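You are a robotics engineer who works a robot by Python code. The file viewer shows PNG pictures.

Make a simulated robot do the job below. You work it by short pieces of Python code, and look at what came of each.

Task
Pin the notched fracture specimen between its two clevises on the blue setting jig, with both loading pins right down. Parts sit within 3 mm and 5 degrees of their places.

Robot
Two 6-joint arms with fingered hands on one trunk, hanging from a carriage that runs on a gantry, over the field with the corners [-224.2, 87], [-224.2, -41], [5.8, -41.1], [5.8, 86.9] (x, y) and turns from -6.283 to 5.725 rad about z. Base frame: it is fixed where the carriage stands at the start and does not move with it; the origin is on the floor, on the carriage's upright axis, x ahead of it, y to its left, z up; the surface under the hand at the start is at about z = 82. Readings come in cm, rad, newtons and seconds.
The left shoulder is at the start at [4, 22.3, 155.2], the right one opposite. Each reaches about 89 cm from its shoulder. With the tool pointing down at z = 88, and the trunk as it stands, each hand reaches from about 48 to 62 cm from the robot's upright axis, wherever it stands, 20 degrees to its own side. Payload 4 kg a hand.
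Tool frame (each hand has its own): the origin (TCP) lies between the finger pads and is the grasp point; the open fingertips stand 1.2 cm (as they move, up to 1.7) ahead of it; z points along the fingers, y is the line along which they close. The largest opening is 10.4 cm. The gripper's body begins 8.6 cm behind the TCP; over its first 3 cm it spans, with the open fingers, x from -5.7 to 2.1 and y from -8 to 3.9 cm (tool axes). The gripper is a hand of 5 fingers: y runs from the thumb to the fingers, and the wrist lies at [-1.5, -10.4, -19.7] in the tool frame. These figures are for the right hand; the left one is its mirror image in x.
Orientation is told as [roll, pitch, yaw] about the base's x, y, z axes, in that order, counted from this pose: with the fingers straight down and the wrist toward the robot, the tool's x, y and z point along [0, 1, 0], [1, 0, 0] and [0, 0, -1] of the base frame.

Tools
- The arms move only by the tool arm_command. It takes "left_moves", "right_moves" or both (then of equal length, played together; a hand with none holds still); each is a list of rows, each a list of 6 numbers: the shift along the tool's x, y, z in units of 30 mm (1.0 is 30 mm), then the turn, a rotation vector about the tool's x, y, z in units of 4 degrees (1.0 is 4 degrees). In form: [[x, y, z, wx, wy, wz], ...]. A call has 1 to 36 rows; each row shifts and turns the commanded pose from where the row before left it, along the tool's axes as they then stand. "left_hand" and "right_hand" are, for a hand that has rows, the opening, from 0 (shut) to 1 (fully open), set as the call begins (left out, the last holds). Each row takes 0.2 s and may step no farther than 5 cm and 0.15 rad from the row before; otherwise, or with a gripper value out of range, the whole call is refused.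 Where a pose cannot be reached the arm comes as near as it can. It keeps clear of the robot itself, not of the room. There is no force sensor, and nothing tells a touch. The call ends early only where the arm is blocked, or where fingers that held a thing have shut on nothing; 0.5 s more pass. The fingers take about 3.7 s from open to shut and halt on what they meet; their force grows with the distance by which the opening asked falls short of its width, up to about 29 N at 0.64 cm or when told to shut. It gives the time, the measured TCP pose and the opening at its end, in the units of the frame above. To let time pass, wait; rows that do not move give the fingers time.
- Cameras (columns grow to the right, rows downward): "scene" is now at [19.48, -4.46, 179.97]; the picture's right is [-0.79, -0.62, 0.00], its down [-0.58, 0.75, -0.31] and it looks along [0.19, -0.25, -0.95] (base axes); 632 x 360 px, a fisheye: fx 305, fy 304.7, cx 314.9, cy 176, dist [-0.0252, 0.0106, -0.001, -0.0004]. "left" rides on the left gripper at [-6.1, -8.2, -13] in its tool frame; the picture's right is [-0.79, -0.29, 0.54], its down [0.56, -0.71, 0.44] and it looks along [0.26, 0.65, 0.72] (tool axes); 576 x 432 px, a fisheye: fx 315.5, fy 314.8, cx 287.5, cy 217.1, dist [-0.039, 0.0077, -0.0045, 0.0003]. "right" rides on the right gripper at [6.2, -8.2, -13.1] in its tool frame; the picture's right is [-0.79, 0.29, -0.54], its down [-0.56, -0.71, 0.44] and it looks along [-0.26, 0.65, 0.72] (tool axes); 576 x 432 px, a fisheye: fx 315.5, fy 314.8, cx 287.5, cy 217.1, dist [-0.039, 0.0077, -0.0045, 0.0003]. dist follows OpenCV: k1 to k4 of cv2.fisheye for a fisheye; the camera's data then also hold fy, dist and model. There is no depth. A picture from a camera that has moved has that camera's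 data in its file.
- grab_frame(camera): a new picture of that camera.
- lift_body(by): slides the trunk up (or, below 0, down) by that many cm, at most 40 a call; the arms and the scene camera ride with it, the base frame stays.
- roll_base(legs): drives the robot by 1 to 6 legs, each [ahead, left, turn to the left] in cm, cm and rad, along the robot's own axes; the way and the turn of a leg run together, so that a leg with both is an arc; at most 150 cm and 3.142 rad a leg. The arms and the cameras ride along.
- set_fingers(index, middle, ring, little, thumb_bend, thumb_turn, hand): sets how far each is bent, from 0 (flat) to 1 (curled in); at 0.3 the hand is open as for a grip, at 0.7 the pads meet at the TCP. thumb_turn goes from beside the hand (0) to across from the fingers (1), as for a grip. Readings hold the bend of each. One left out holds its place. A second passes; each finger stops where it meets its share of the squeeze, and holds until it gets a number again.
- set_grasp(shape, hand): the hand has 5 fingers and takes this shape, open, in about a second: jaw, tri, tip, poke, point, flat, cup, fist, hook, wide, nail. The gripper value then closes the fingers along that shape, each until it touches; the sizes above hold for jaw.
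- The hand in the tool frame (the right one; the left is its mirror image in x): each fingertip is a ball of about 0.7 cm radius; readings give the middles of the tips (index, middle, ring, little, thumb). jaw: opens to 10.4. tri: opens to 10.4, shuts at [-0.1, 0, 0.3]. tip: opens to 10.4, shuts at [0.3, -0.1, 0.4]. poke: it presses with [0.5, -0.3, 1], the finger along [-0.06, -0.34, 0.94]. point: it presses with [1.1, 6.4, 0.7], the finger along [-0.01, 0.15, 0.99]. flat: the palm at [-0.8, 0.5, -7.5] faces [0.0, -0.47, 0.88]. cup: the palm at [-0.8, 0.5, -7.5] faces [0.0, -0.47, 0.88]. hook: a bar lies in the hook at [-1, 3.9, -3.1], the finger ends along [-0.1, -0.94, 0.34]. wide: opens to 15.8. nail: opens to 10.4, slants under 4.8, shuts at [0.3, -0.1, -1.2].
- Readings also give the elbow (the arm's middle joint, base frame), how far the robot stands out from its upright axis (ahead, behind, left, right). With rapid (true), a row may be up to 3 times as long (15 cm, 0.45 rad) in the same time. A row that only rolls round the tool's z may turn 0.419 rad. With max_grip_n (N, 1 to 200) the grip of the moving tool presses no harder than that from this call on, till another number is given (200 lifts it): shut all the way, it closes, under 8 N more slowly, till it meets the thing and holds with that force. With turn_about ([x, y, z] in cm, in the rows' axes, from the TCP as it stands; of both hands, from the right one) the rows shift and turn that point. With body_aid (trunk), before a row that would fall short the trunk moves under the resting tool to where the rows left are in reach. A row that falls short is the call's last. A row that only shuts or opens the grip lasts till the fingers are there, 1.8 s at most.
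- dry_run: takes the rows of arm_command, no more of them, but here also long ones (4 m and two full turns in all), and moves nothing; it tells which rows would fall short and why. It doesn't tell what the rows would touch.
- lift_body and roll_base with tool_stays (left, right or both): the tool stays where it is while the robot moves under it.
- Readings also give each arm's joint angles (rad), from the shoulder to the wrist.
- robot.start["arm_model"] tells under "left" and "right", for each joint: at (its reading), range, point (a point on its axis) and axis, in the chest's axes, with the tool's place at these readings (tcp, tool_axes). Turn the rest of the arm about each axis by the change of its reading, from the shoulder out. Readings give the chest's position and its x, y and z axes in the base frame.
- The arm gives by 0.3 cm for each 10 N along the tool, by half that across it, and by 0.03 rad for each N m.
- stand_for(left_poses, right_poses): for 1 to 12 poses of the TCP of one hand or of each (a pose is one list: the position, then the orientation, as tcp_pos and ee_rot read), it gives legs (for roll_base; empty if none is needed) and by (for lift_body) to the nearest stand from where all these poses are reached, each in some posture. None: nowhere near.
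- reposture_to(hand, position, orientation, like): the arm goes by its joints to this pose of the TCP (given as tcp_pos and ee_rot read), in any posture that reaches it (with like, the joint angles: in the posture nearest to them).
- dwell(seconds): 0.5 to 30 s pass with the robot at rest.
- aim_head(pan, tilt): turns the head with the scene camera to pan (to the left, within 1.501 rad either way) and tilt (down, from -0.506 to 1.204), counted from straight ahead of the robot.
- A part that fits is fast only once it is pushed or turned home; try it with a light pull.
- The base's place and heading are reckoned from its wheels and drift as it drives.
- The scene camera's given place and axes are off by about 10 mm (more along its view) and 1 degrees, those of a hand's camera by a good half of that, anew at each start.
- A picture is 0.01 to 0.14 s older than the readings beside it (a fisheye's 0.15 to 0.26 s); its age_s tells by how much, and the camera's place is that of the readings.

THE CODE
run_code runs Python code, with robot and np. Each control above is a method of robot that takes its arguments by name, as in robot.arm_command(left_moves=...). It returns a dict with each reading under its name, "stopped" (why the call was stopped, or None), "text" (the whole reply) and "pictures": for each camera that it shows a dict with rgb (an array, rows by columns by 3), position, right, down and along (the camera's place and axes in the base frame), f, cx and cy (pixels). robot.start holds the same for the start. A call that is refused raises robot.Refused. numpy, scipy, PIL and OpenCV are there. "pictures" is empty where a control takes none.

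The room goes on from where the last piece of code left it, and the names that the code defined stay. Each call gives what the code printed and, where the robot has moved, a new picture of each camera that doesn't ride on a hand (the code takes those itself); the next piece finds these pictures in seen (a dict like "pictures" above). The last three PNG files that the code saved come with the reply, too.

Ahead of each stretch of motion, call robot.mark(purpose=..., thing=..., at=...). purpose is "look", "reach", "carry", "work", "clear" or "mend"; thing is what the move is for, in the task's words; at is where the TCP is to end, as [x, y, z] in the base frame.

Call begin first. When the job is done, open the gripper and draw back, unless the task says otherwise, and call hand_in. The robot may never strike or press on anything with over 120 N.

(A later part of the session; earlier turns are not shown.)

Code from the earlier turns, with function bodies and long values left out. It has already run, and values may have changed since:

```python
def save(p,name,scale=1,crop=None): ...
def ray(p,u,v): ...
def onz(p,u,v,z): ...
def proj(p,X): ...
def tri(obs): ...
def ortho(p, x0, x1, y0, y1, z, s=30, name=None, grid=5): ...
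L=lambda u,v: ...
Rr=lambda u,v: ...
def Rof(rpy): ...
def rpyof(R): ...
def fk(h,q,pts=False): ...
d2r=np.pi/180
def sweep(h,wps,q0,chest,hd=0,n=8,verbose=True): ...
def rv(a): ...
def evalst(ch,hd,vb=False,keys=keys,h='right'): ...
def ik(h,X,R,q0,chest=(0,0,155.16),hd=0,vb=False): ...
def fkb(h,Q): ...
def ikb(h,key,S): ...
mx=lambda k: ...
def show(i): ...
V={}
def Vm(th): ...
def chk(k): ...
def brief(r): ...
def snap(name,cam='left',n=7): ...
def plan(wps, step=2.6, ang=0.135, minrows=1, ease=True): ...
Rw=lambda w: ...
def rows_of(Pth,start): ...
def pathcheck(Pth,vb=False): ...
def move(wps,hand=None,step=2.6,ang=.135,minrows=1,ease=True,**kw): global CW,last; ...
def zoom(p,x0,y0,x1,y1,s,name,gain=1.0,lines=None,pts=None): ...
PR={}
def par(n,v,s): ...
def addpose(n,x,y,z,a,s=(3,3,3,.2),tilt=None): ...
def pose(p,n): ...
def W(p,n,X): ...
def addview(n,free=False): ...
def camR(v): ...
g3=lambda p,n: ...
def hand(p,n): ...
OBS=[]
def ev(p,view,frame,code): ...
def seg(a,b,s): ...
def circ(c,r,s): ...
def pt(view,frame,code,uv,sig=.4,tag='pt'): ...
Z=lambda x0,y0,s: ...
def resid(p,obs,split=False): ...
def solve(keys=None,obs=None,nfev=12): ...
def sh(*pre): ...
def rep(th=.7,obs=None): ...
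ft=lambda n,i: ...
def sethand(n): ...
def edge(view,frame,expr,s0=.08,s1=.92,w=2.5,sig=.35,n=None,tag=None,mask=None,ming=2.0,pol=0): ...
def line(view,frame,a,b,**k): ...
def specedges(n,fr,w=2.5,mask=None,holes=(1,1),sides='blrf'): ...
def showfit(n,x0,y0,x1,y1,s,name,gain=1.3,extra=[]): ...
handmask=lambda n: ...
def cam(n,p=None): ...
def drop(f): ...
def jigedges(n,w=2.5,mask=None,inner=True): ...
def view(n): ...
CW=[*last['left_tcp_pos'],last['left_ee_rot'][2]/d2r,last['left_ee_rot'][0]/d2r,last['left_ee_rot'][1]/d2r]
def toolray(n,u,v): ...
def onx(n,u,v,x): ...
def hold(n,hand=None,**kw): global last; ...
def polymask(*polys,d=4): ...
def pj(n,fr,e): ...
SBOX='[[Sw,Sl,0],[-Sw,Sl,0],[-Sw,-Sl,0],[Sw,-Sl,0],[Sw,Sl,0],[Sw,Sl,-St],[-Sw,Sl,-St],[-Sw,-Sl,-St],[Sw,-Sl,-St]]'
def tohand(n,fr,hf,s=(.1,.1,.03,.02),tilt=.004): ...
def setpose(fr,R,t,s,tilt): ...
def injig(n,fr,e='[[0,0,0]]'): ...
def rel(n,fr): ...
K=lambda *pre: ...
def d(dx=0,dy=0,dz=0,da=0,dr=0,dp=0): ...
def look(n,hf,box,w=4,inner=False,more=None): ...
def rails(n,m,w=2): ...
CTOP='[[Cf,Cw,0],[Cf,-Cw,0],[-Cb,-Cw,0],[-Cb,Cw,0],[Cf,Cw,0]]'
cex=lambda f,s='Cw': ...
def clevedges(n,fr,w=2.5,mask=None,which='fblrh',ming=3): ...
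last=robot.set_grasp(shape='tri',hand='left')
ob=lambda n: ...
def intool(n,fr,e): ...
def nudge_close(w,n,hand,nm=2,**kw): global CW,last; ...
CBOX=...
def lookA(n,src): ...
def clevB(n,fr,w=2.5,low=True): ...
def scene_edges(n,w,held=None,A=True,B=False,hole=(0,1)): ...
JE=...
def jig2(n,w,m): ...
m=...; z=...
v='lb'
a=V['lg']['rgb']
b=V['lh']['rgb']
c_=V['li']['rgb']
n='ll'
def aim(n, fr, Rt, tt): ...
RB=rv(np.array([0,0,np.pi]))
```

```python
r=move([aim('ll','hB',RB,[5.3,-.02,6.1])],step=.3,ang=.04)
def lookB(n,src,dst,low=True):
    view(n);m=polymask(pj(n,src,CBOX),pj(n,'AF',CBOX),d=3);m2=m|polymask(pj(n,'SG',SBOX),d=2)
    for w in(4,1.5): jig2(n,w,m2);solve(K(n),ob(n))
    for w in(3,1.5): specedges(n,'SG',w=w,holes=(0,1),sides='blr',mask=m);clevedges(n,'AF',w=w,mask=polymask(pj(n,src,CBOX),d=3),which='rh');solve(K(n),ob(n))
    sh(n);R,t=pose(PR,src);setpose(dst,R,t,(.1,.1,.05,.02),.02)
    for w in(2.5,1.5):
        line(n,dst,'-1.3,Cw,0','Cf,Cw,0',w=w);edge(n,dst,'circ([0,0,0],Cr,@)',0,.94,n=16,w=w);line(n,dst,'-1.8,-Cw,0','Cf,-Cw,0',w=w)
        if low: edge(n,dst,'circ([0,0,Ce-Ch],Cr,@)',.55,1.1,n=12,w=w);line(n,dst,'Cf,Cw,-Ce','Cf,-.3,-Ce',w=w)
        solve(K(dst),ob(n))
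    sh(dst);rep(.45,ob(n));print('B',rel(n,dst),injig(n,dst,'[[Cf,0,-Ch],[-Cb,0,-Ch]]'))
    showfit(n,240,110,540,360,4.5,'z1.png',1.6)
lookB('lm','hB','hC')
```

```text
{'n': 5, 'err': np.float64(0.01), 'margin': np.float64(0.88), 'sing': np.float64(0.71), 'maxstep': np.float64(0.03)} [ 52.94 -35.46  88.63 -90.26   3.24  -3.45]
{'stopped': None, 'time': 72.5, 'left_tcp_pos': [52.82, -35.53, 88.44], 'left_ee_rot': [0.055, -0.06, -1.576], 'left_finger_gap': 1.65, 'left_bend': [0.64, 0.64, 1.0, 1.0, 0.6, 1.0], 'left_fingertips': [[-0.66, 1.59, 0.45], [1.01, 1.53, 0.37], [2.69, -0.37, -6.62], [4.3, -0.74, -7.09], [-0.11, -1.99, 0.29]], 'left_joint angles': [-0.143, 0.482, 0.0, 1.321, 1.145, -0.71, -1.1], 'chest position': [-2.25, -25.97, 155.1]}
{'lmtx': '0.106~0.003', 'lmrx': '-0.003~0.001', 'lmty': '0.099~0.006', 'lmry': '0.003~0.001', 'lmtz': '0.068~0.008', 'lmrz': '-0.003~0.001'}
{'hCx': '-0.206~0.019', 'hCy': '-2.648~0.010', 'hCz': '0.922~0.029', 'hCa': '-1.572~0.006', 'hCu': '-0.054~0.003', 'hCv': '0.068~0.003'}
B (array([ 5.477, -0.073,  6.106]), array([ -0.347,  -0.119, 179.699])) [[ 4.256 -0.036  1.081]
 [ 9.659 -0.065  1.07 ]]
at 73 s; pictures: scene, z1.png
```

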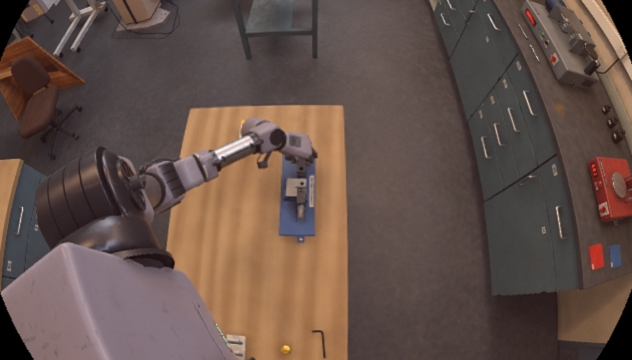

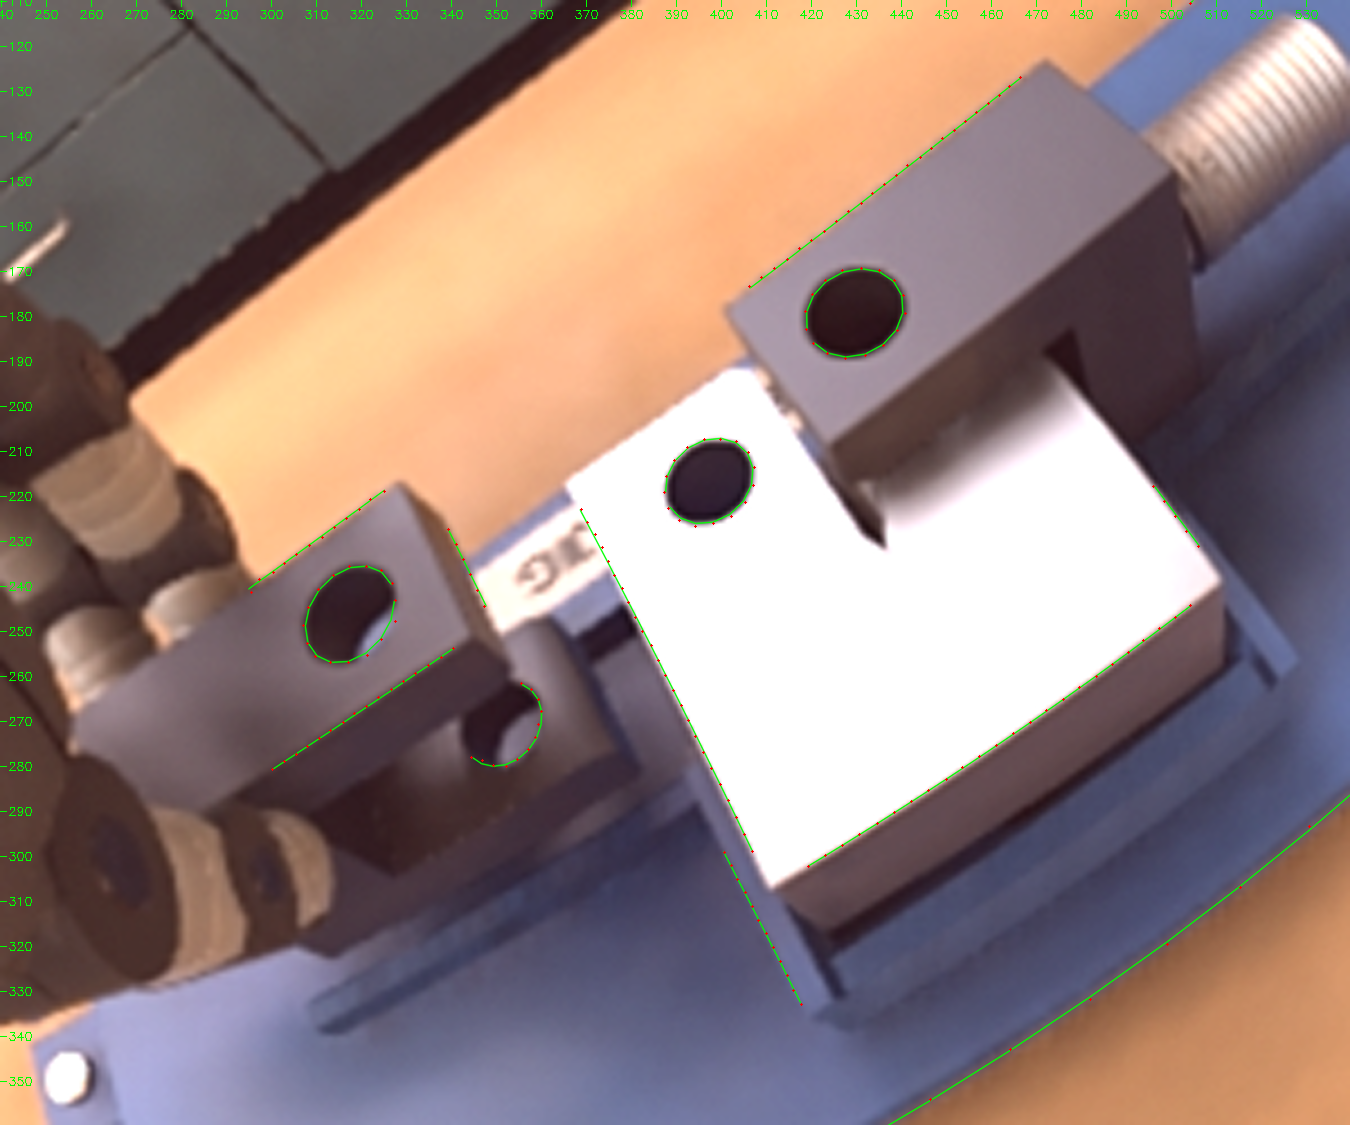

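```python
r=move([d(-.1,.04,-.6),d(-.5,.04,-1.25)],step=.3)
lookB('ln','hC','hD')
```

```text
{'n': 7, 'err': np.float64(0.0), 'margin': np.float64(0.86), 'sing': np.float64(0.69), 'maxstep': np.float64(0.01)} [ 52.44 -35.42  87.38 -90.26   3.24  -3.45]
{'stopped': None, 'time': 74.0, 'left_tcp_pos': [52.6, -35.29, 87.48], 'left_ee_rot': [0.055, -0.06, -1.574], 'left_finger_gap': 1.65, 'left_bend': [0.64, 0.64, 1.0, 1.0, 0.6, 1.0], 'left_fingertips': [[-0.68, 1.37, 0.4], [1.01, 1.53, 0.37], [2.69, -0.37, -6.62], [4.3, -0.74, -7.09], [-0.02, -1.99, 0.3]], 'left_joint angles': [-0.131, 0.464, 0.0, 1.283, 1.154, -0.698, -1.136], 'chest position': [-2.2, -25.95, 155.11]}
{'lntx': '0.015~0.004', 'lnrx': '0.009~0.001', 'lnty': '0.029~0.008', 'lnry': '0.005~0.001', 'lntz': '0.043~0.007', 'lnrz': '0.002~0.001'}
{'hDx': '-0.216~0.018', 'hDy': '-2.581~0.010', 'hDz': '0.918~0.028', 'hDa': '-1.584~0.006', 'hDu': '-0.055~0.003', 'hDv': '0.078~0.003'}
ln j:seg([-pl,py1,-pt],[pl,py1,-pt],@)0.02 (15, np.float64(-1.38), np.float64(0.5))
ln SG:circ([Shx,-Shy,0],Sr,@)0.00 (16, np.float64(-0.36), np.float64(0.64))
ln hD:circ([0,0,0],Cr,@)0.00 (16, np.float64(-0.17), np.float64(0.47))
B (array([ 5.181, -0.08 ,  5.095]), array([ -1.552,  -0.277, 179.417])) [[3.948 0.069 0.075]
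 [9.35  0.014 0.049]]
at 74 s; pictures: scene, z1.png
```

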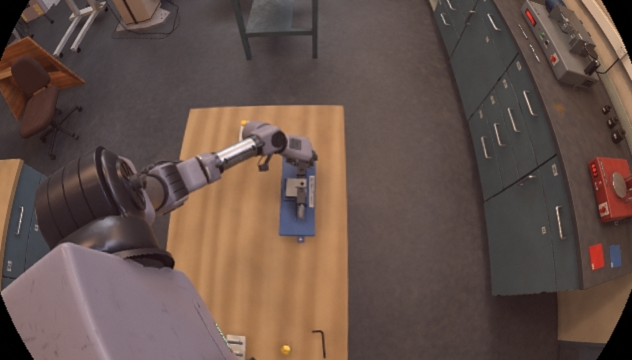

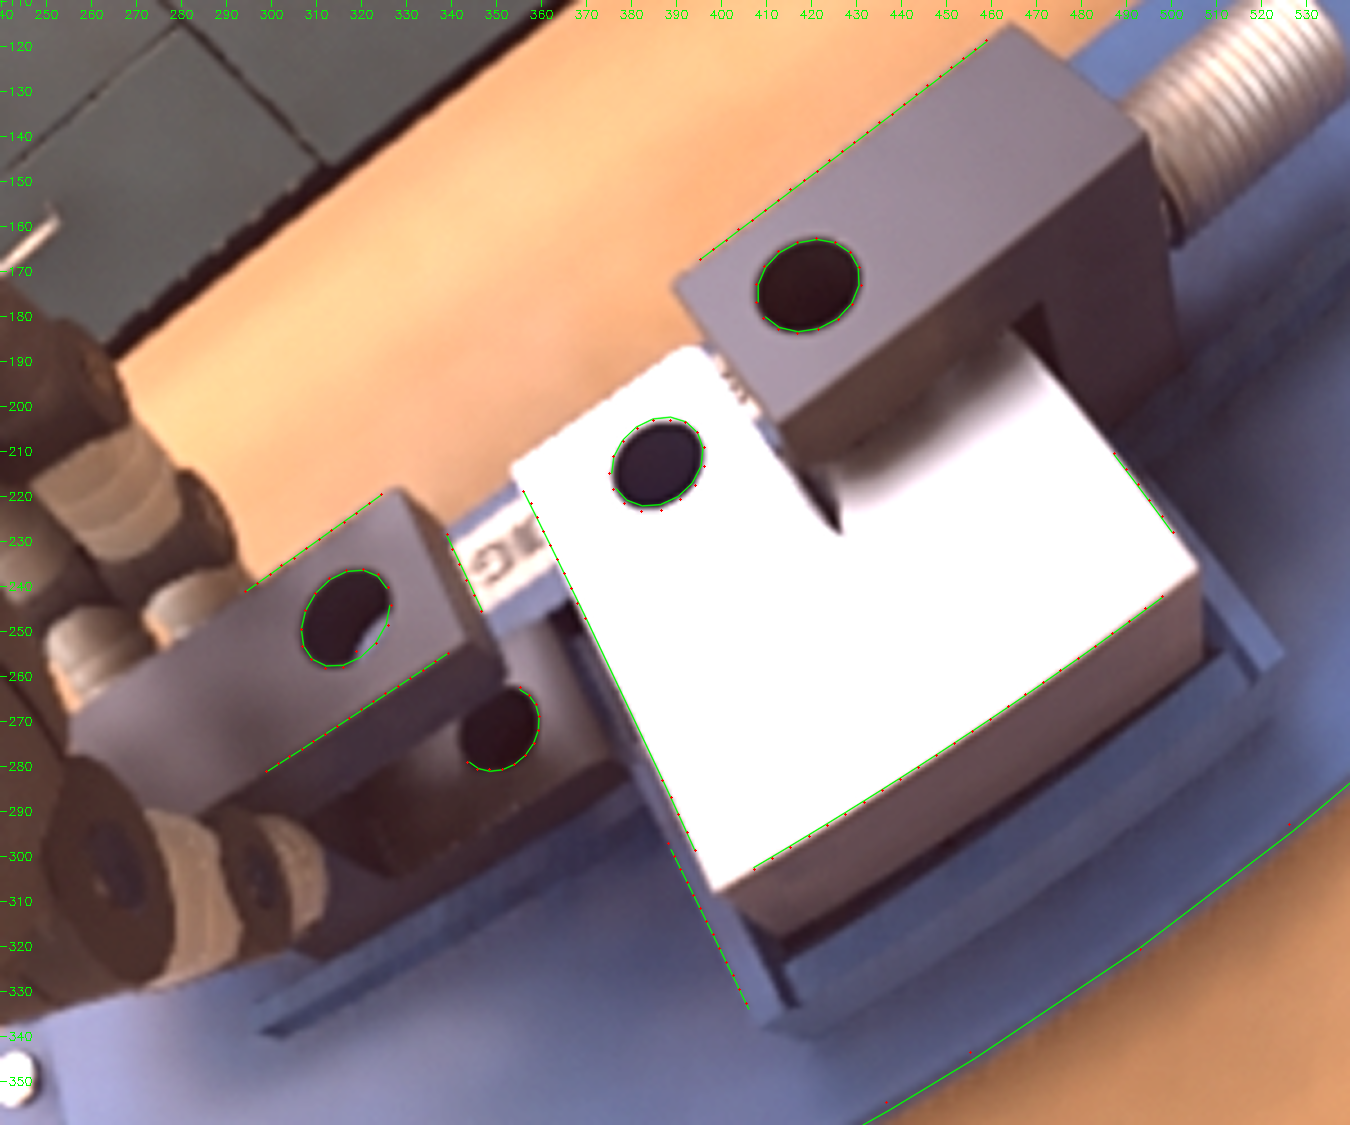

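```python
robot.mark(purpose='work',thing='second clevis',at=[CW[0]-3.85,CW[1],CW[2]])
r=move([d(-3.75,0,.02)],step=.55)
def lookB(n,src,dst):
    view(n);m=polymask(pj(n,src,CBOX),pj(n,'AF',CBOX),d=3);m2=m|polymask(pj(n,'SG',SBOX),d=2)
    for w in(4,1.5): jig2(n,w,m2);line(n,'j','5,co,rh','rl,co,rh',w=1.5,mask=handmask(n));line(n,'j','-rl,co,rh','-7.5,co,rh',w=1.5);clevedges(n,'AF',w=w,mask=polymask(pj(n,src,CBOX),d=3),which='rh');solve(K(n),ob(n))
    R,t=pose(PR,'SG');setpose('S'+n,R,t,(.3,.3,.02,.04),None)
    for w in(3,1.5): specedges(n,'S'+n,w=w,holes=(0,0),sides='blr',mask=m);solve(K('S'+n),ob(n))
    sh(n);R,t=pose(PR,src);setpose(dst,R,t,(.1,.1,.05,.02),.01)
    for w in(3,1.5):
        line(n,dst,'-1.3,Cw,0','Cf,Cw,0',w=w);edge(n,dst,'circ([0,0,0],Cr,@)',0,.94,n=16,w=w);line(n,dst,'-1.5,-Cw,0','Cf,-Cw,0',w=w);line(n,dst,'-1,-Cw,-Ce','Cf,-Cw,-Ce',w=w)
        solve(K(dst),ob(n))
    sh(dst);rep(.45,ob(n));print('B',rel(n,dst),injig(n,dst,'[[Cf,0,-Ch],[-Cb,0,-Ch]]'));print('S',rel(n,'S'+n),injig(n,'S'+n,'[[-Shx,-Shy,0],[Shx,-Shy,0]]'))
    print('tips',injig(n,'t',str(last['left_fingertips'])))
    showfit(n,200,110,500,400,4.5,'z1.png',1.5)
lookB('lo','hD','hE')
```

```text
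{'n': 9, 'err': np.float64(0.01), 'margin': np.float64(0.81), 'sing': np.float64(0.67), 'maxstep': np.float64(0.02)} [ 48.69 -35.42  87.4  -90.26   3.24  -3.45]
{'stopped': None, 'time': 76.3, 'left_tcp_pos': [49.02, -35.3, 87.65], 'left_ee_rot': [0.055, -0.06, -1.574], 'left_finger_gap': 1.66, 'left_bend': [0.64, 0.64, 1.0, 1.0, 0.6, 1.0], 'left_fingertips': [[-0.68, 1.37, 0.4], [1.01, 1.53, 0.37], [2.69, -0.37, -6.62], [4.3, -0.74, -7.09], [0.07, -2.0, 0.28]], 'left_joint angles': [-0.222, 0.417, 0.0, 1.403, 1.049, -0.67, -1.051], 'chest position': [-2.19, -25.97, 155.11]}
{'lotx': '-0.103~0.006', 'lorx': '-0.004~0.001', 'loty': '-0.067~0.008', 'lory': '0.001~0.001', 'lotz': '-0.052~0.008', 'lorz': '-0.003~0.001'}
{'hEx': '-0.305~0.024', 'hEy': '-2.576~0.013', 'hEz': '1.005~0.036', 'hEa': '-1.598~0.008', 'hEu': '-0.049~0.009', 'hEv': '0.071~0.005'}
lo j:seg([-pl,py0,0],[-pl,py1,0],@)0.55 (4, np.float64(-0.48), np.float64(0.25))
lo j:seg([so,3,wh],[so,bo,wh],@)0.08 (11, np.float64(-0.34), np.float64(0.68))
lo hE:seg([-1,-Cw,-Ce],[Cf,-Cw,-Ce],@)0.08 (9, np.float64(-0.72), np.float64(0.73))
B (array([1.398, 0.066, 5.119]), array([ -0.411,   0.271, 178.364])) [[ 0.213  0.136  0.086]
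 [ 5.614 -0.018  0.111]]
S (array([-0.023,  1.663,  3.757]), array([ 0.   ,  0.   , -2.058])) [[-1.466 -0.158  3.757]
 [ 1.285 -0.257  3.757]]
tips [[ 3.362 -1.695  3.928]
 [ 5.047 -1.853  4.059]
 [ 6.354  0.488 10.995]
 [ 7.938  0.887 11.527]
 [ 4.116  1.675  3.873]]
at 76 s; pictures: scene, z1.png
```

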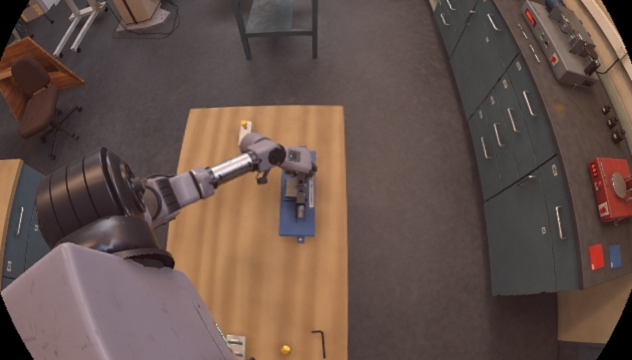

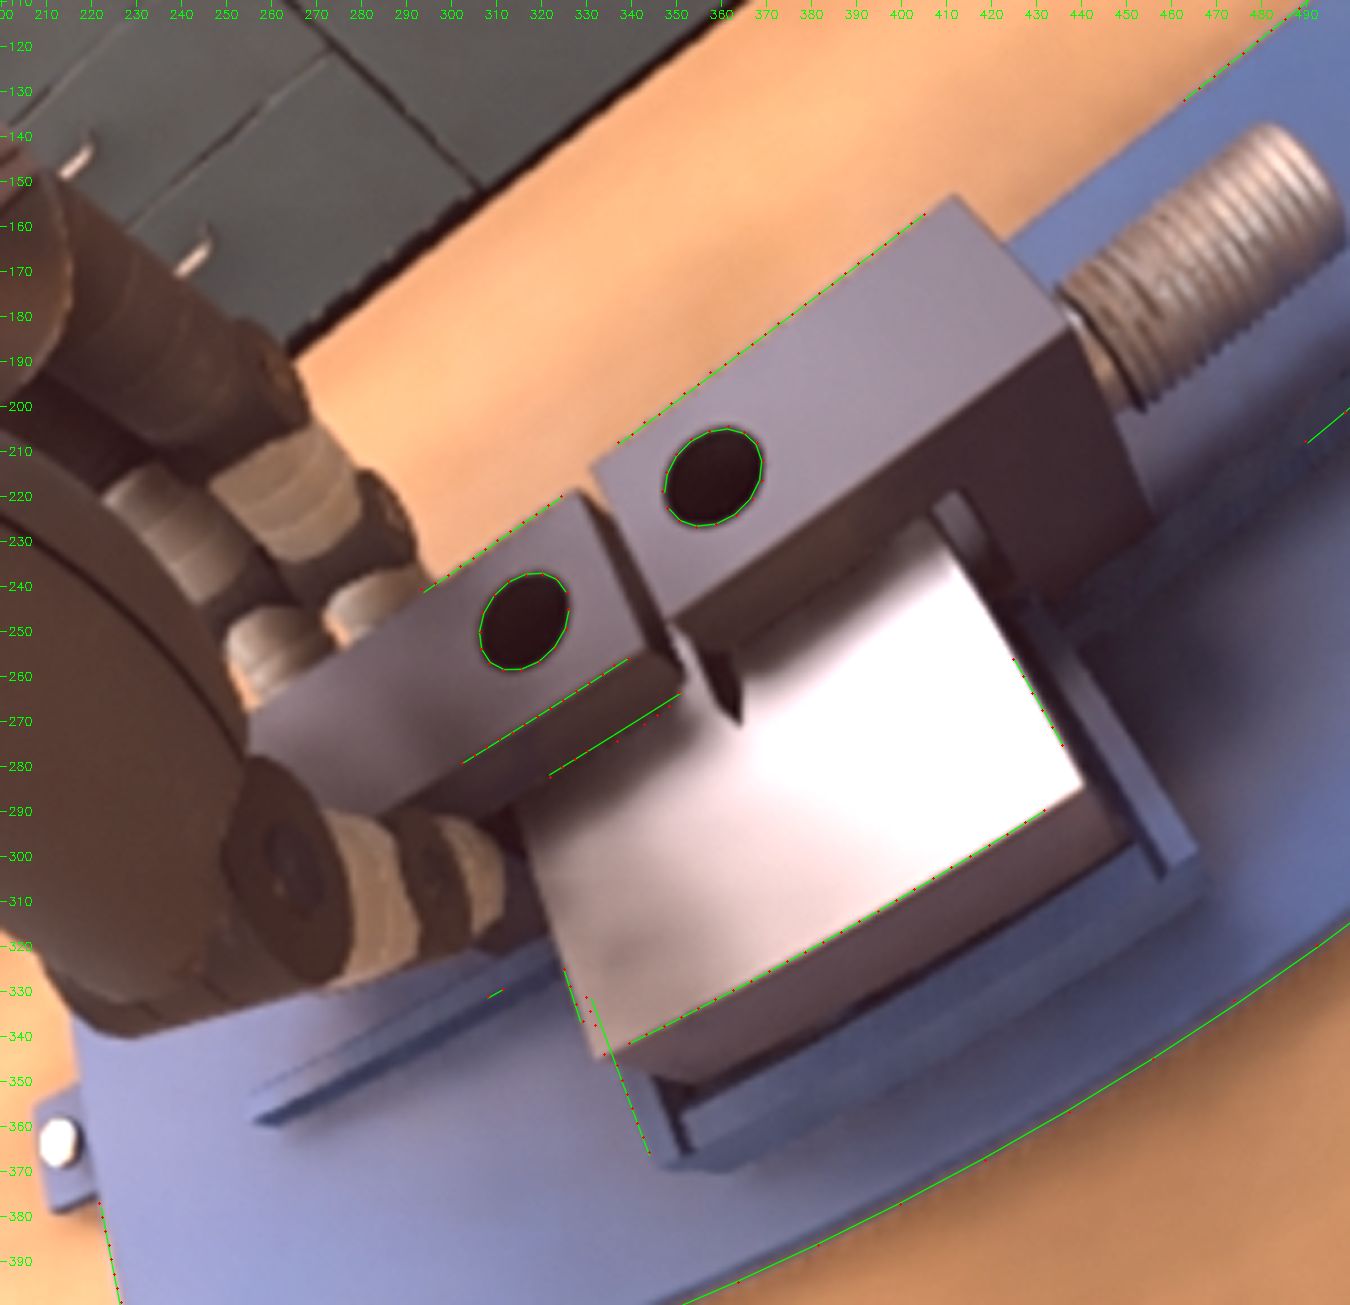

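```python
r=move([d(-.18,-.05,-.03)],step=.2)
lookB('lp','hE','hF')
zoom(V['l6'],400,0,576,130,8,'z2.png',1.2);zoom(V['l6'],425,75,480,125,20,'z3.png',1.4)
```

```text
{'n': 3, 'err': np.float64(0.0), 'margin': np.float64(0.81), 'sing': np.float64(0.67), 'maxstep': np.float64(0.01)} [ 48.51 -35.47  87.37 -90.26   3.24  -3.45]
{'stopped': None, 'time': 77.2, 'left_tcp_pos': [49.0, -35.35, 87.67], 'left_ee_rot': [0.058, -0.058, -1.575], 'left_finger_gap': 1.66, 'left_bend': [0.65, 0.64, 1.0, 1.0, 0.6, 1.0], 'left_fingertips': [[-0.68, 1.37, 0.4], [1.01, 1.53, 0.37], [2.69, -0.37, -6.62], [4.3, -0.74, -7.09], [0.03, -1.98, 0.33]], 'left_joint angles': [-0.223, 0.414, 0.0, 1.407, 1.04, -0.67, -1.045], 'chest position': [-2.2, -26.0, 155.12]}
{'lptx': '-0.119~0.006', 'lprx': '-0.004~0.001', 'lpty': '0.036~0.007', 'lpry': '0.002~0.001', 'lptz': '-0.097~0.008', 'lprz': '-0.002~0.001'}
{'hFx': '-0.394~0.022', 'hFy': '-2.586~0.013', 'hFz': '1.065~0.034', 'hFa': '-1.593~0.008', 'hFu': '-0.048~0.009', 'hFv': '0.072~0.005'}
lp j:seg([-pl,py0,0],[-pl,py1,0],@)0.55 (4, np.float64(-0.54), np.float64(0.17))
lp j:seg([so,3,wh],[so,bo,wh],@)0.08 (12, np.float64(-0.14), np.float64(0.53))
lp hF:seg([-1,-Cw,-Ce],[Cf,-Cw,-Ce],@)0.08 (11, np.float64(-0.32), np.float64(0.7))
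B (array([1.366, 0.107, 5.176]), array([ -0.587,   0.501, 178.626])) [[0.202 0.187 0.138]
 [5.603 0.057 0.185]]
S (array([-0.027,  1.66 ,  3.754]), array([ 0.   ,  0.   , -2.057])) [[-1.469 -0.161  3.754]
 [ 1.281 -0.26   3.754]]
tips [[ 3.345 -1.745  3.933]
 [ 5.03  -1.904  4.068]
 [ 6.321  0.423 11.011]
 [ 7.904  0.821 11.548]
 [ 4.064  1.603  3.836]]
at 77 s; pictures: scene, z1.png, z2.png, z3.png
```

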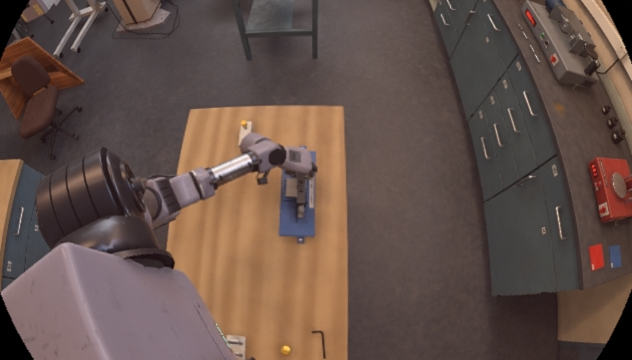

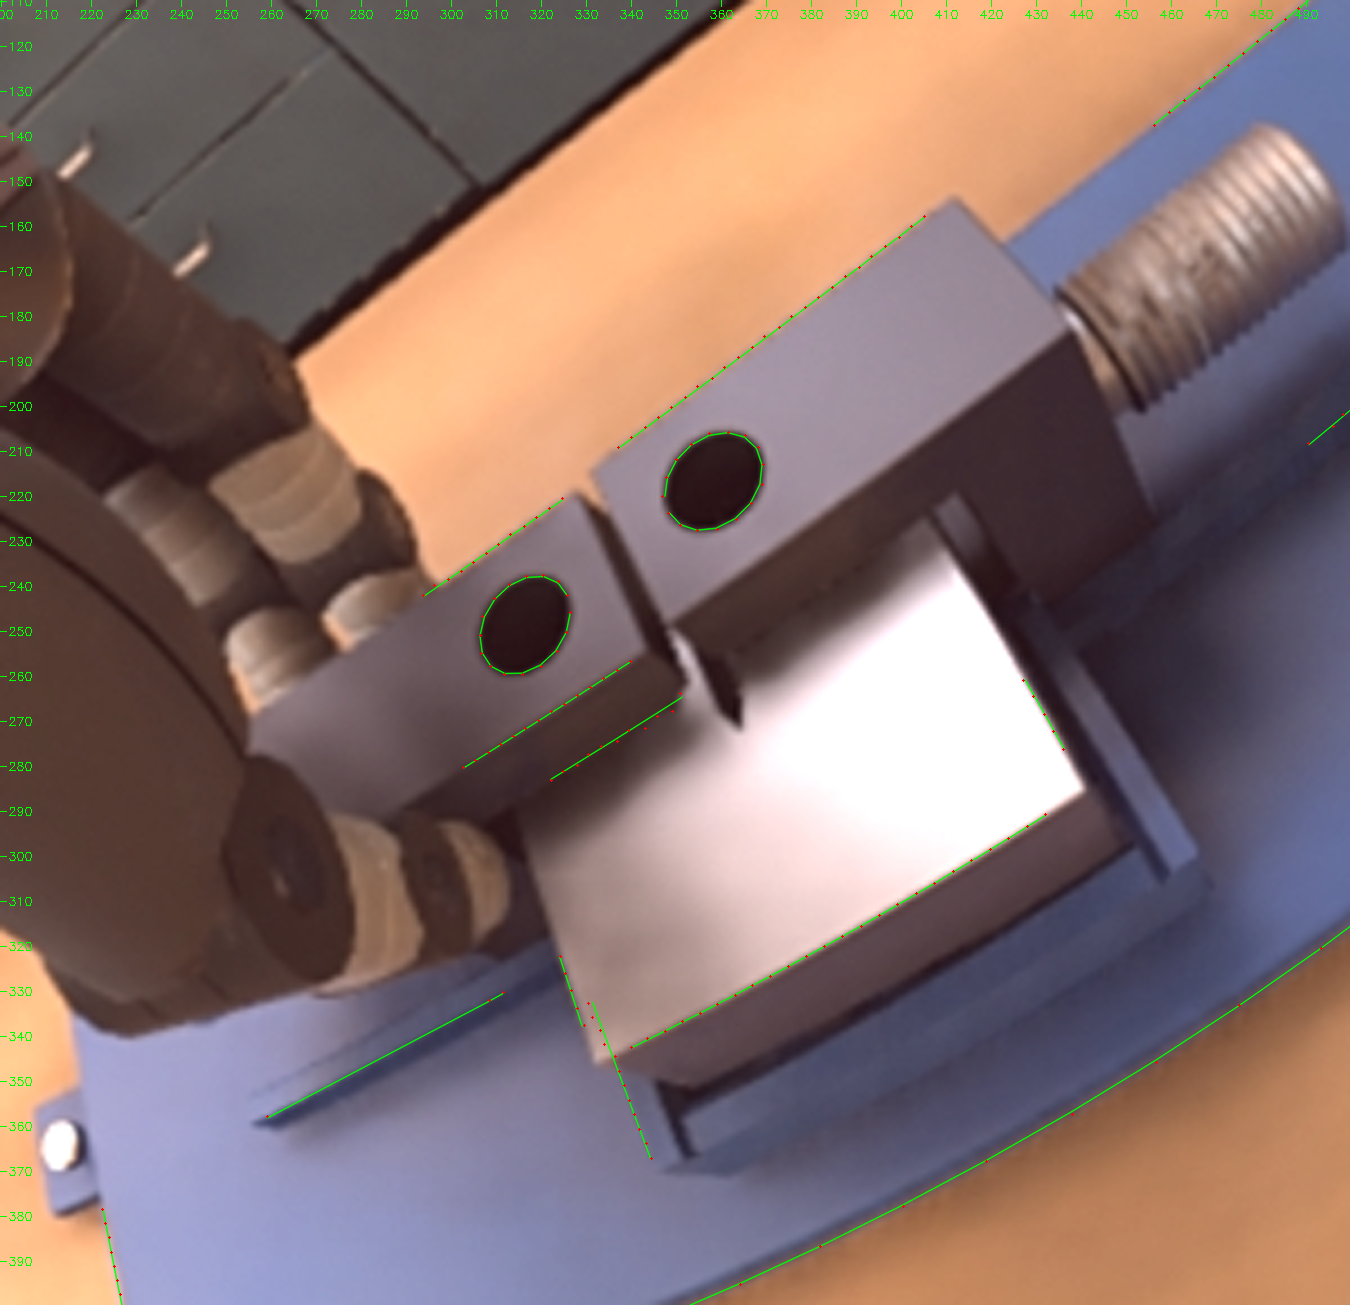

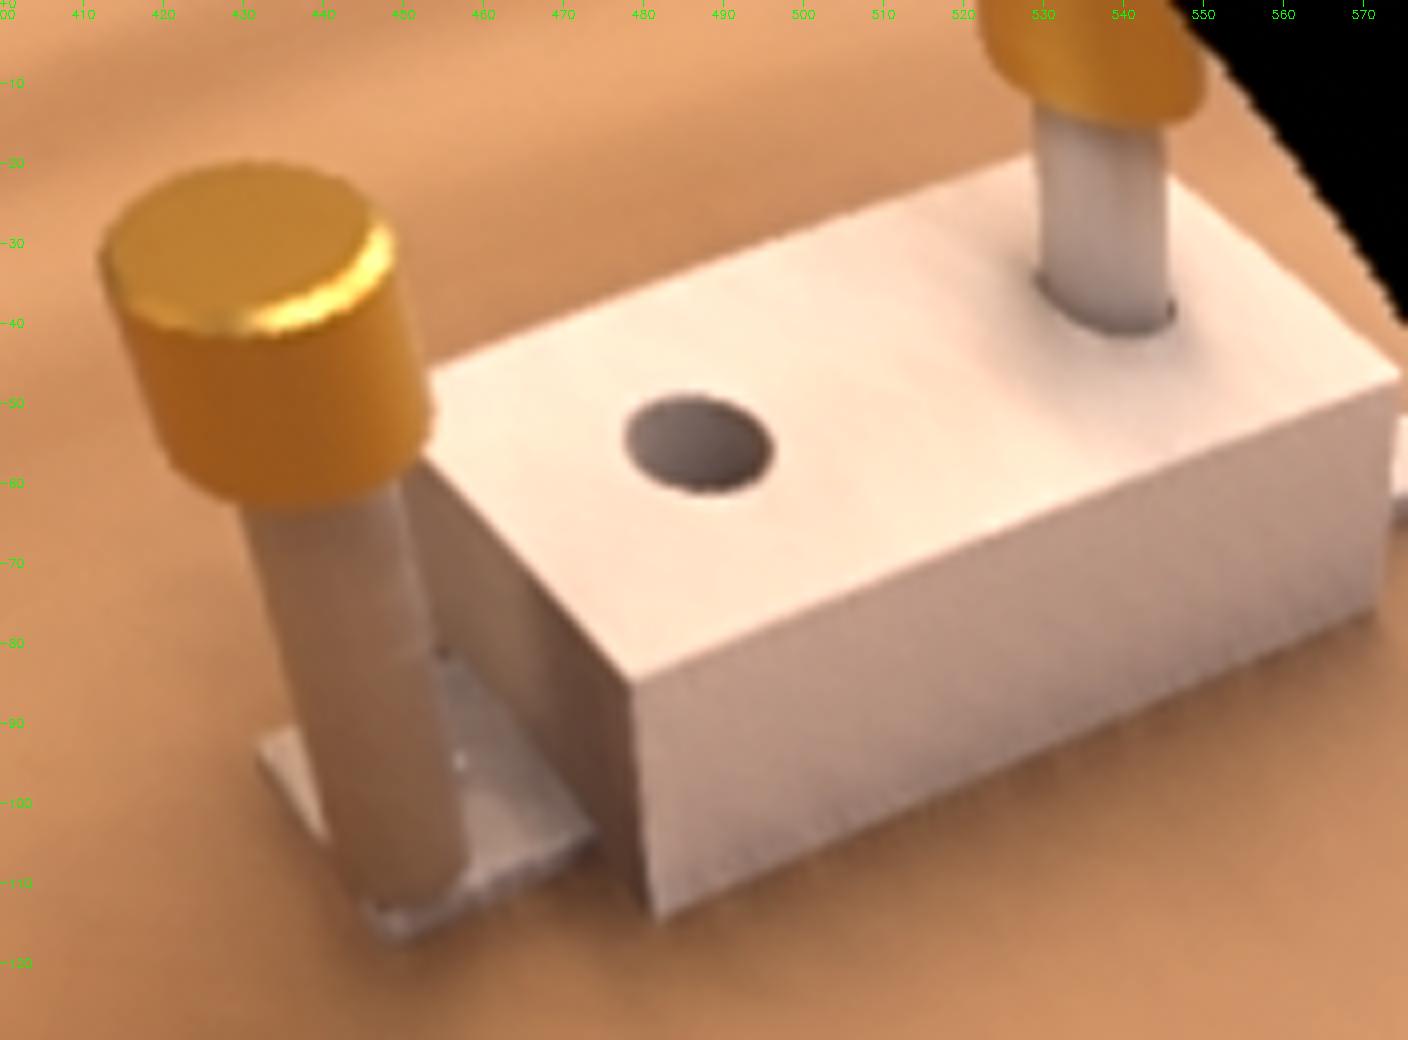

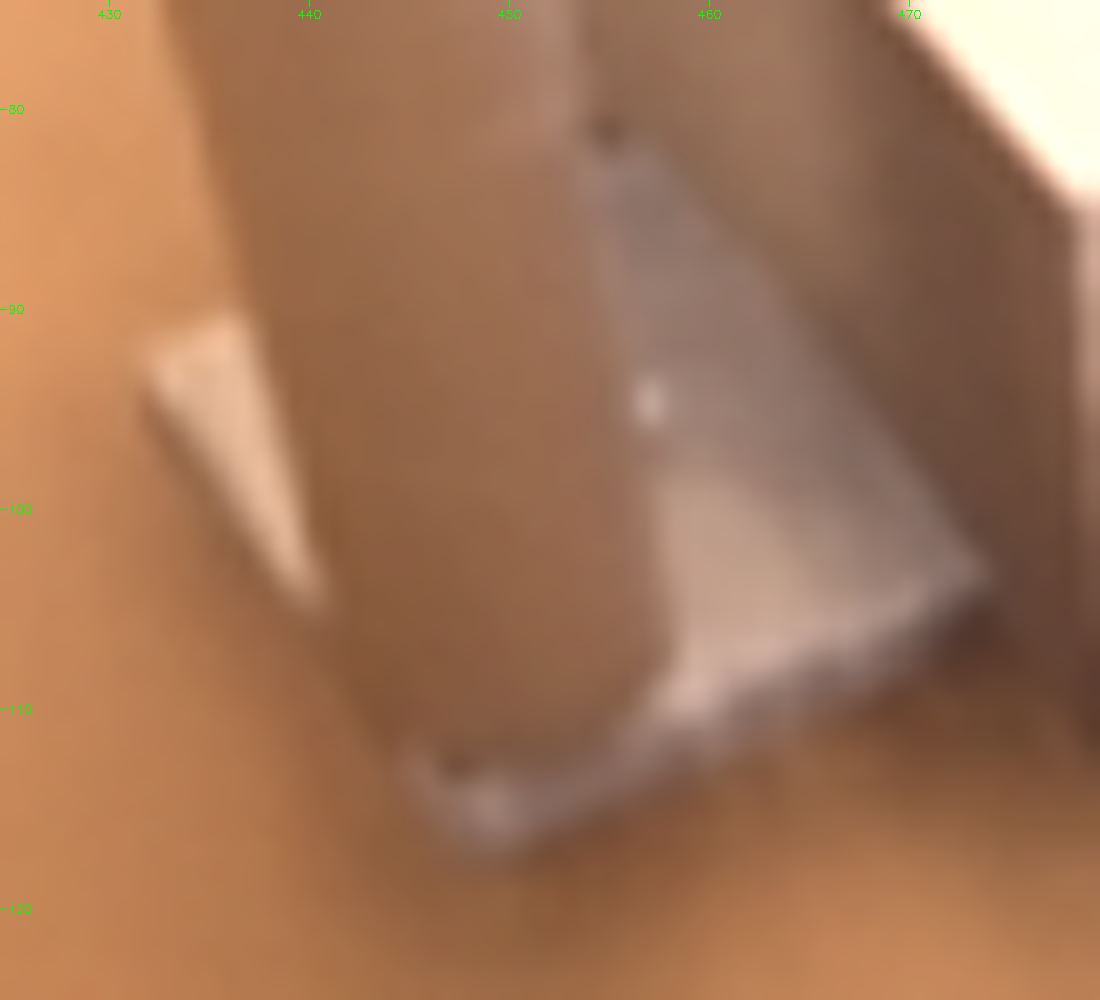

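```python
robot.mark(purpose='clear',thing='second clevis',at=[49,-35.35,87.7])
nudge_close([48.95,-35.37,87.65,CW[3],CW[4],CW[5]],3,.48)
jx,jy,jz=PR['jx'],PR['jy'],PR['jz']
robot.mark(purpose='mend',thing='notched fracture specimen',at=[jx+.3,jy+.9,jz+4.5])
wp=[[49.1,jy-.2,jz+4.75,-90,1,19],[47,jy-.1,jz+4.6,-90,0,25],[jx+.3,jy,jz+4.5,-90,0,25],[jx+.3,jy+.75,jz+4.5,-90,0,25]]
print(pathcheck(plan(wp,.7,.1)))
r=move(wp,step=.7,ang=.1)
q=W(PR,'j',[1.41,0,PR['Ch']]);addpose('BF',*q,np.pi-.02,(.2,.2,.015,.03))
def lookF(n,held=None,show=(200,110,500,400,4.5),A=True,B=True,pins=()):
    view(n);ph=([] if held is None else [held()])+[pj(n,f,PBOX) for f in pins];mh=polymask(*ph,d=4)
    m=polymask(pj(n,'BF',CBOX),pj(n,'AF',CBOX),d=3)|mh;m2=m|polymask(pj(n,'SG',SBOX),d=4)
    for w in(4,1.5):
        jigedges(n,w=w,mask=m2,inner=False);drop(lambda o:o[0]==n and 'lx' in o[6]);mm=m2|handmask(n)
        if injig(n,'t','[[-6.5,-9.2,-14]]')[0,1]>PR['py1']+1:
            line(n,'j','-pl,py1,-pt','pl,py1,-pt',w=w,mask=mm,s0=.02,s1=.98,ming=8,sig=.6)
        line(n,'j','5,co,rh','rl,co,rh',w=1.5,mask=mm);line(n,'j','-rl,co,rh','-5,co,rh',w=1.5,mask=mm);solve(K(n),ob(n))
    sh(n)
    for f,src,zz in(('S','SG',3.78),('A','AF',5.04),('B','BF',5.04)):
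        R,t=pose(PR,src);t[2]=jz+zz;setpose(f+n,R,t,(.3,.3,.01,.04),None)
    for w in(4,1.5):
        specedges(n,'S'+n,w=w,holes=(0,0),sides='blr',mask=m);clevedges(n,'A'+n,w=w,mask=mh,which='lrb'+'h'*A);clevedges(n,'B'+n,w=w,mask=mh,which='lr'+'h'*B);solve(K('S'+n,'A'+n,'B'+n),ob(n))
    rep(.5,ob(n));print('A',rel(n,'A'+n));print('B',rel(n,'B'+n));print('S',rel(n,'S'+n),injig(n,'S'+n,'[[-Shx,-Shy,0],[Shx,-Shy,0]]'))
    print('tips',injig(n,'t',str(last['left_fingertips']))[[0,1,4]])
    showfit(n,*show,'z1.png',1.5)
lookF('lq')
```

```text
{'stopped': None, 'time': 78.7, 'left_tcp_pos': [48.86, -35.38, 87.61], 'left_ee_rot': [0.055, -0.058, -1.576], 'left_finger_gap': 4.86, 'left_bend': [0.51, 0.51, 0.96, 0.97, 0.53, 1.0], 'left_fingertips': [[-0.8, 3.22, 0.39], [1.0, 3.22, 0.45], [2.58, -0.72, -5.71], [4.19, -1.02, -6.25], [0.0, -3.36, 0.31]], 'left_joint angles': [-0.22, 0.421, 0.0, 1.401, 1.054, -0.674, -1.052], 'chest position': [-2.19, -26.02, 155.22]}
{'n': 13, 'err': np.float64(0.01), 'margin': np.float64(0.6), 'sing': np.float64(0.7), 'maxstep': np.float64(0.14)}
{'n': 13, 'err': np.float64(0.01), 'margin': np.float64(0.6), 'sing': np.float64(0.7), 'maxstep': np.float64(0.14)} [ 45.09 -34.26  87.68 -90.     0.    25.  ]
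{'stopped': None, 'time': 81.5, 'left_tcp_pos': [44.89, -34.21, 87.64], 'left_ee_rot': [-0.005, 0.432, -1.574], 'left_finger_gap': 5.04, 'left_bend': [0.5, 0.5, 0.95, 0.96, 0.51, 1.0], 'left_fingertips': [[-0.8, 3.22, 0.39], [1.04, 3.31, 0.4], [2.65, -0.66, -5.44], [4.21, -1.0, -6.13], [0.0, -3.36, 0.31]], 'left_joint angles': [-0.101, 0.208, 0.0, 1.414, 0.351, -1.145, -0.653], 'chest position': [-2.19, -26.04, 155.22]}
{'lqtx': '-0.058~0.016', 'lqrx': '-0.003~0.002', 'lqty': '-0.096~0.011', 'lqry': '-0.003~0.001', 'lqtz': '-0.105~0.009', 'lqrz': '0.003~0.001'}
lq j:seg([-pl,py1,0],[pl,py1,0],@)0.02 (24, np.float64(-0.01), np.float64(0.51))
A (array([-1.326, -0.028,  5.034]), array([ 0.   ,  0.   , -0.001]))
B (array([ 1.41, -0.  ,  5.04]), array([  0.   ,   0.   , 178.975]))
S (array([-0.064,  1.733,  3.78 ]), array([ 0.   ,  0.   , -1.871])) [[-1.501 -0.092  3.78 ]
 [ 1.25  -0.182  3.78 ]]
tips [[-0.702 -2.139  2.648]
 [ 1.138 -2.211  2.601]
 [ 0.078  3.817  5.451]]
at 82 s; pictures: scene, z1.png
```

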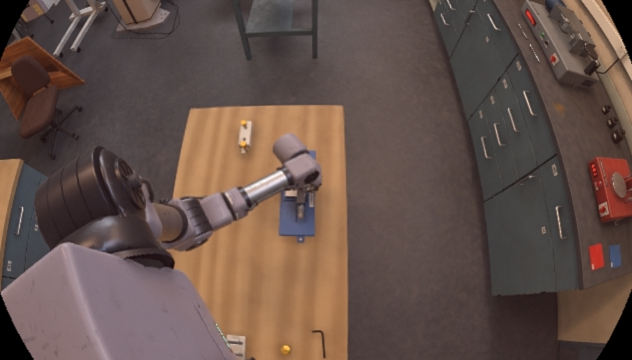

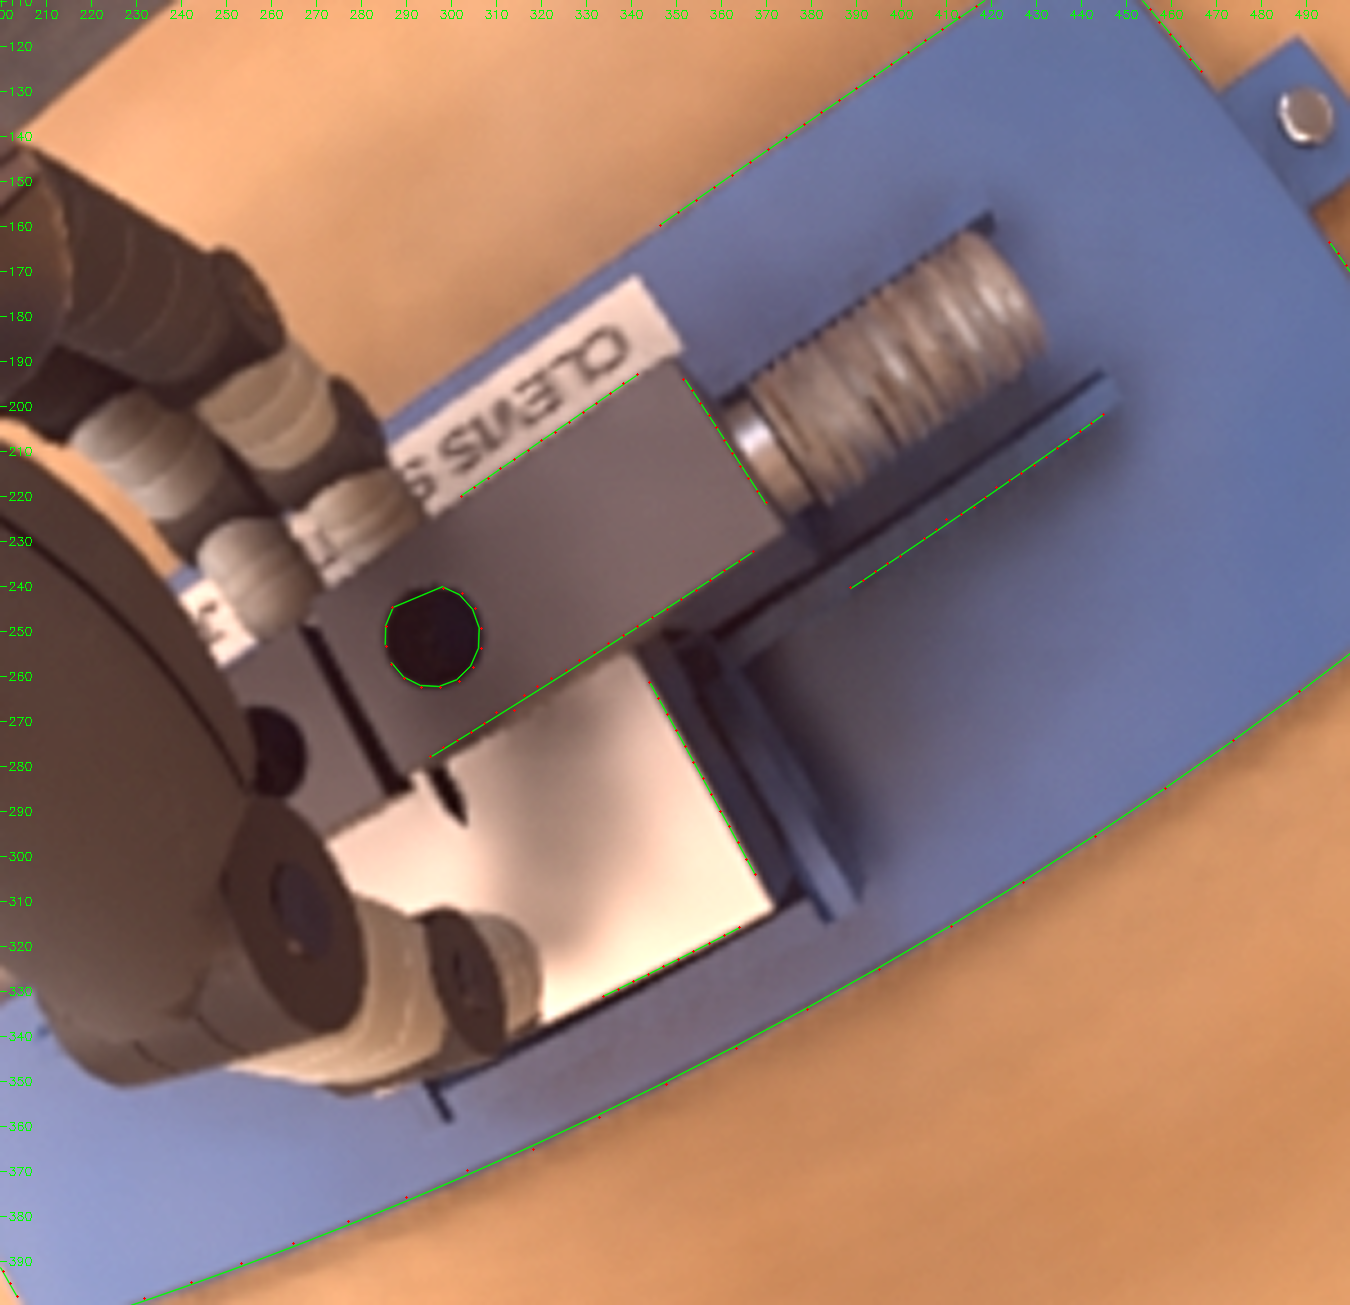

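```python
r=move([d(.3,.52,0)],step=.15)
lookF('lr')
```

```text
{'n': 7, 'err': np.float64(0.0), 'margin': np.float64(0.61), 'sing': np.float64(1.15), 'maxstep': np.float64(0.01)} [ 45.39 -33.74  87.68 -90.     0.    25.  ]
{'stopped': None, 'time': 83.4, 'left_tcp_pos': [45.37, -33.98, 87.6], 'left_ee_rot': [-0.005, 0.426, -1.577], 'left_finger_gap': 5.04, 'left_bend': [0.5, 0.5, 0.95, 0.96, 0.5, 1.0], 'left_fingertips': [[-0.88, 3.26, 0.39], [1.05, 3.23, 0.52], [2.65, -0.66, -5.44], [4.21, -1.0, -6.13], [0.0, -3.36, 0.31]], 'left_joint angles': [-0.105, 0.223, 0.0, 1.417, 0.372, -1.141, -0.658], 'chest position': [-2.21, -26.07, 155.22]}
{'lrtx': '-0.098~0.016', 'lrrx': '-0.001~0.002', 'lrty': '0.022~0.010', 'lrry': '-0.000~0.001', 'lrtz': '0.000~0.008', 'lrrz': '-0.001~0.001'}
lr Alr:seg([-Cb,Cw,0],[-Cb,-Cw,0],@)0.15 (10, np.float64(-0.46), np.float64(0.87))
lr Alr:circ([0,0,0],Cr,@)0.00 (10, np.float64(-0.52), np.float64(0.37))
lr Blr:circ([0,0,0],Cr,@)0.00 (4, np.float64(0.2), np.float64(0.91))
A (array([-1.332, -0.079,  5.032]), array([ 0.   ,  0.   , -0.338]))
B (array([1.412, 0.158, 5.04 ]), array([  0.   ,   0.   , 176.486]))
S (array([0.005, 1.871, 3.78 ]), array([ 0.  ,  0.  , -0.15])) [[-1.376  0.002  3.78 ]
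 [ 1.377 -0.005  3.78 ]]
tips [[-0.398 -1.756  2.738]
 [ 1.531 -1.678  2.624]
 [ 0.501  4.241  5.537]]
at 83 s; pictures: scene, z1.png
```

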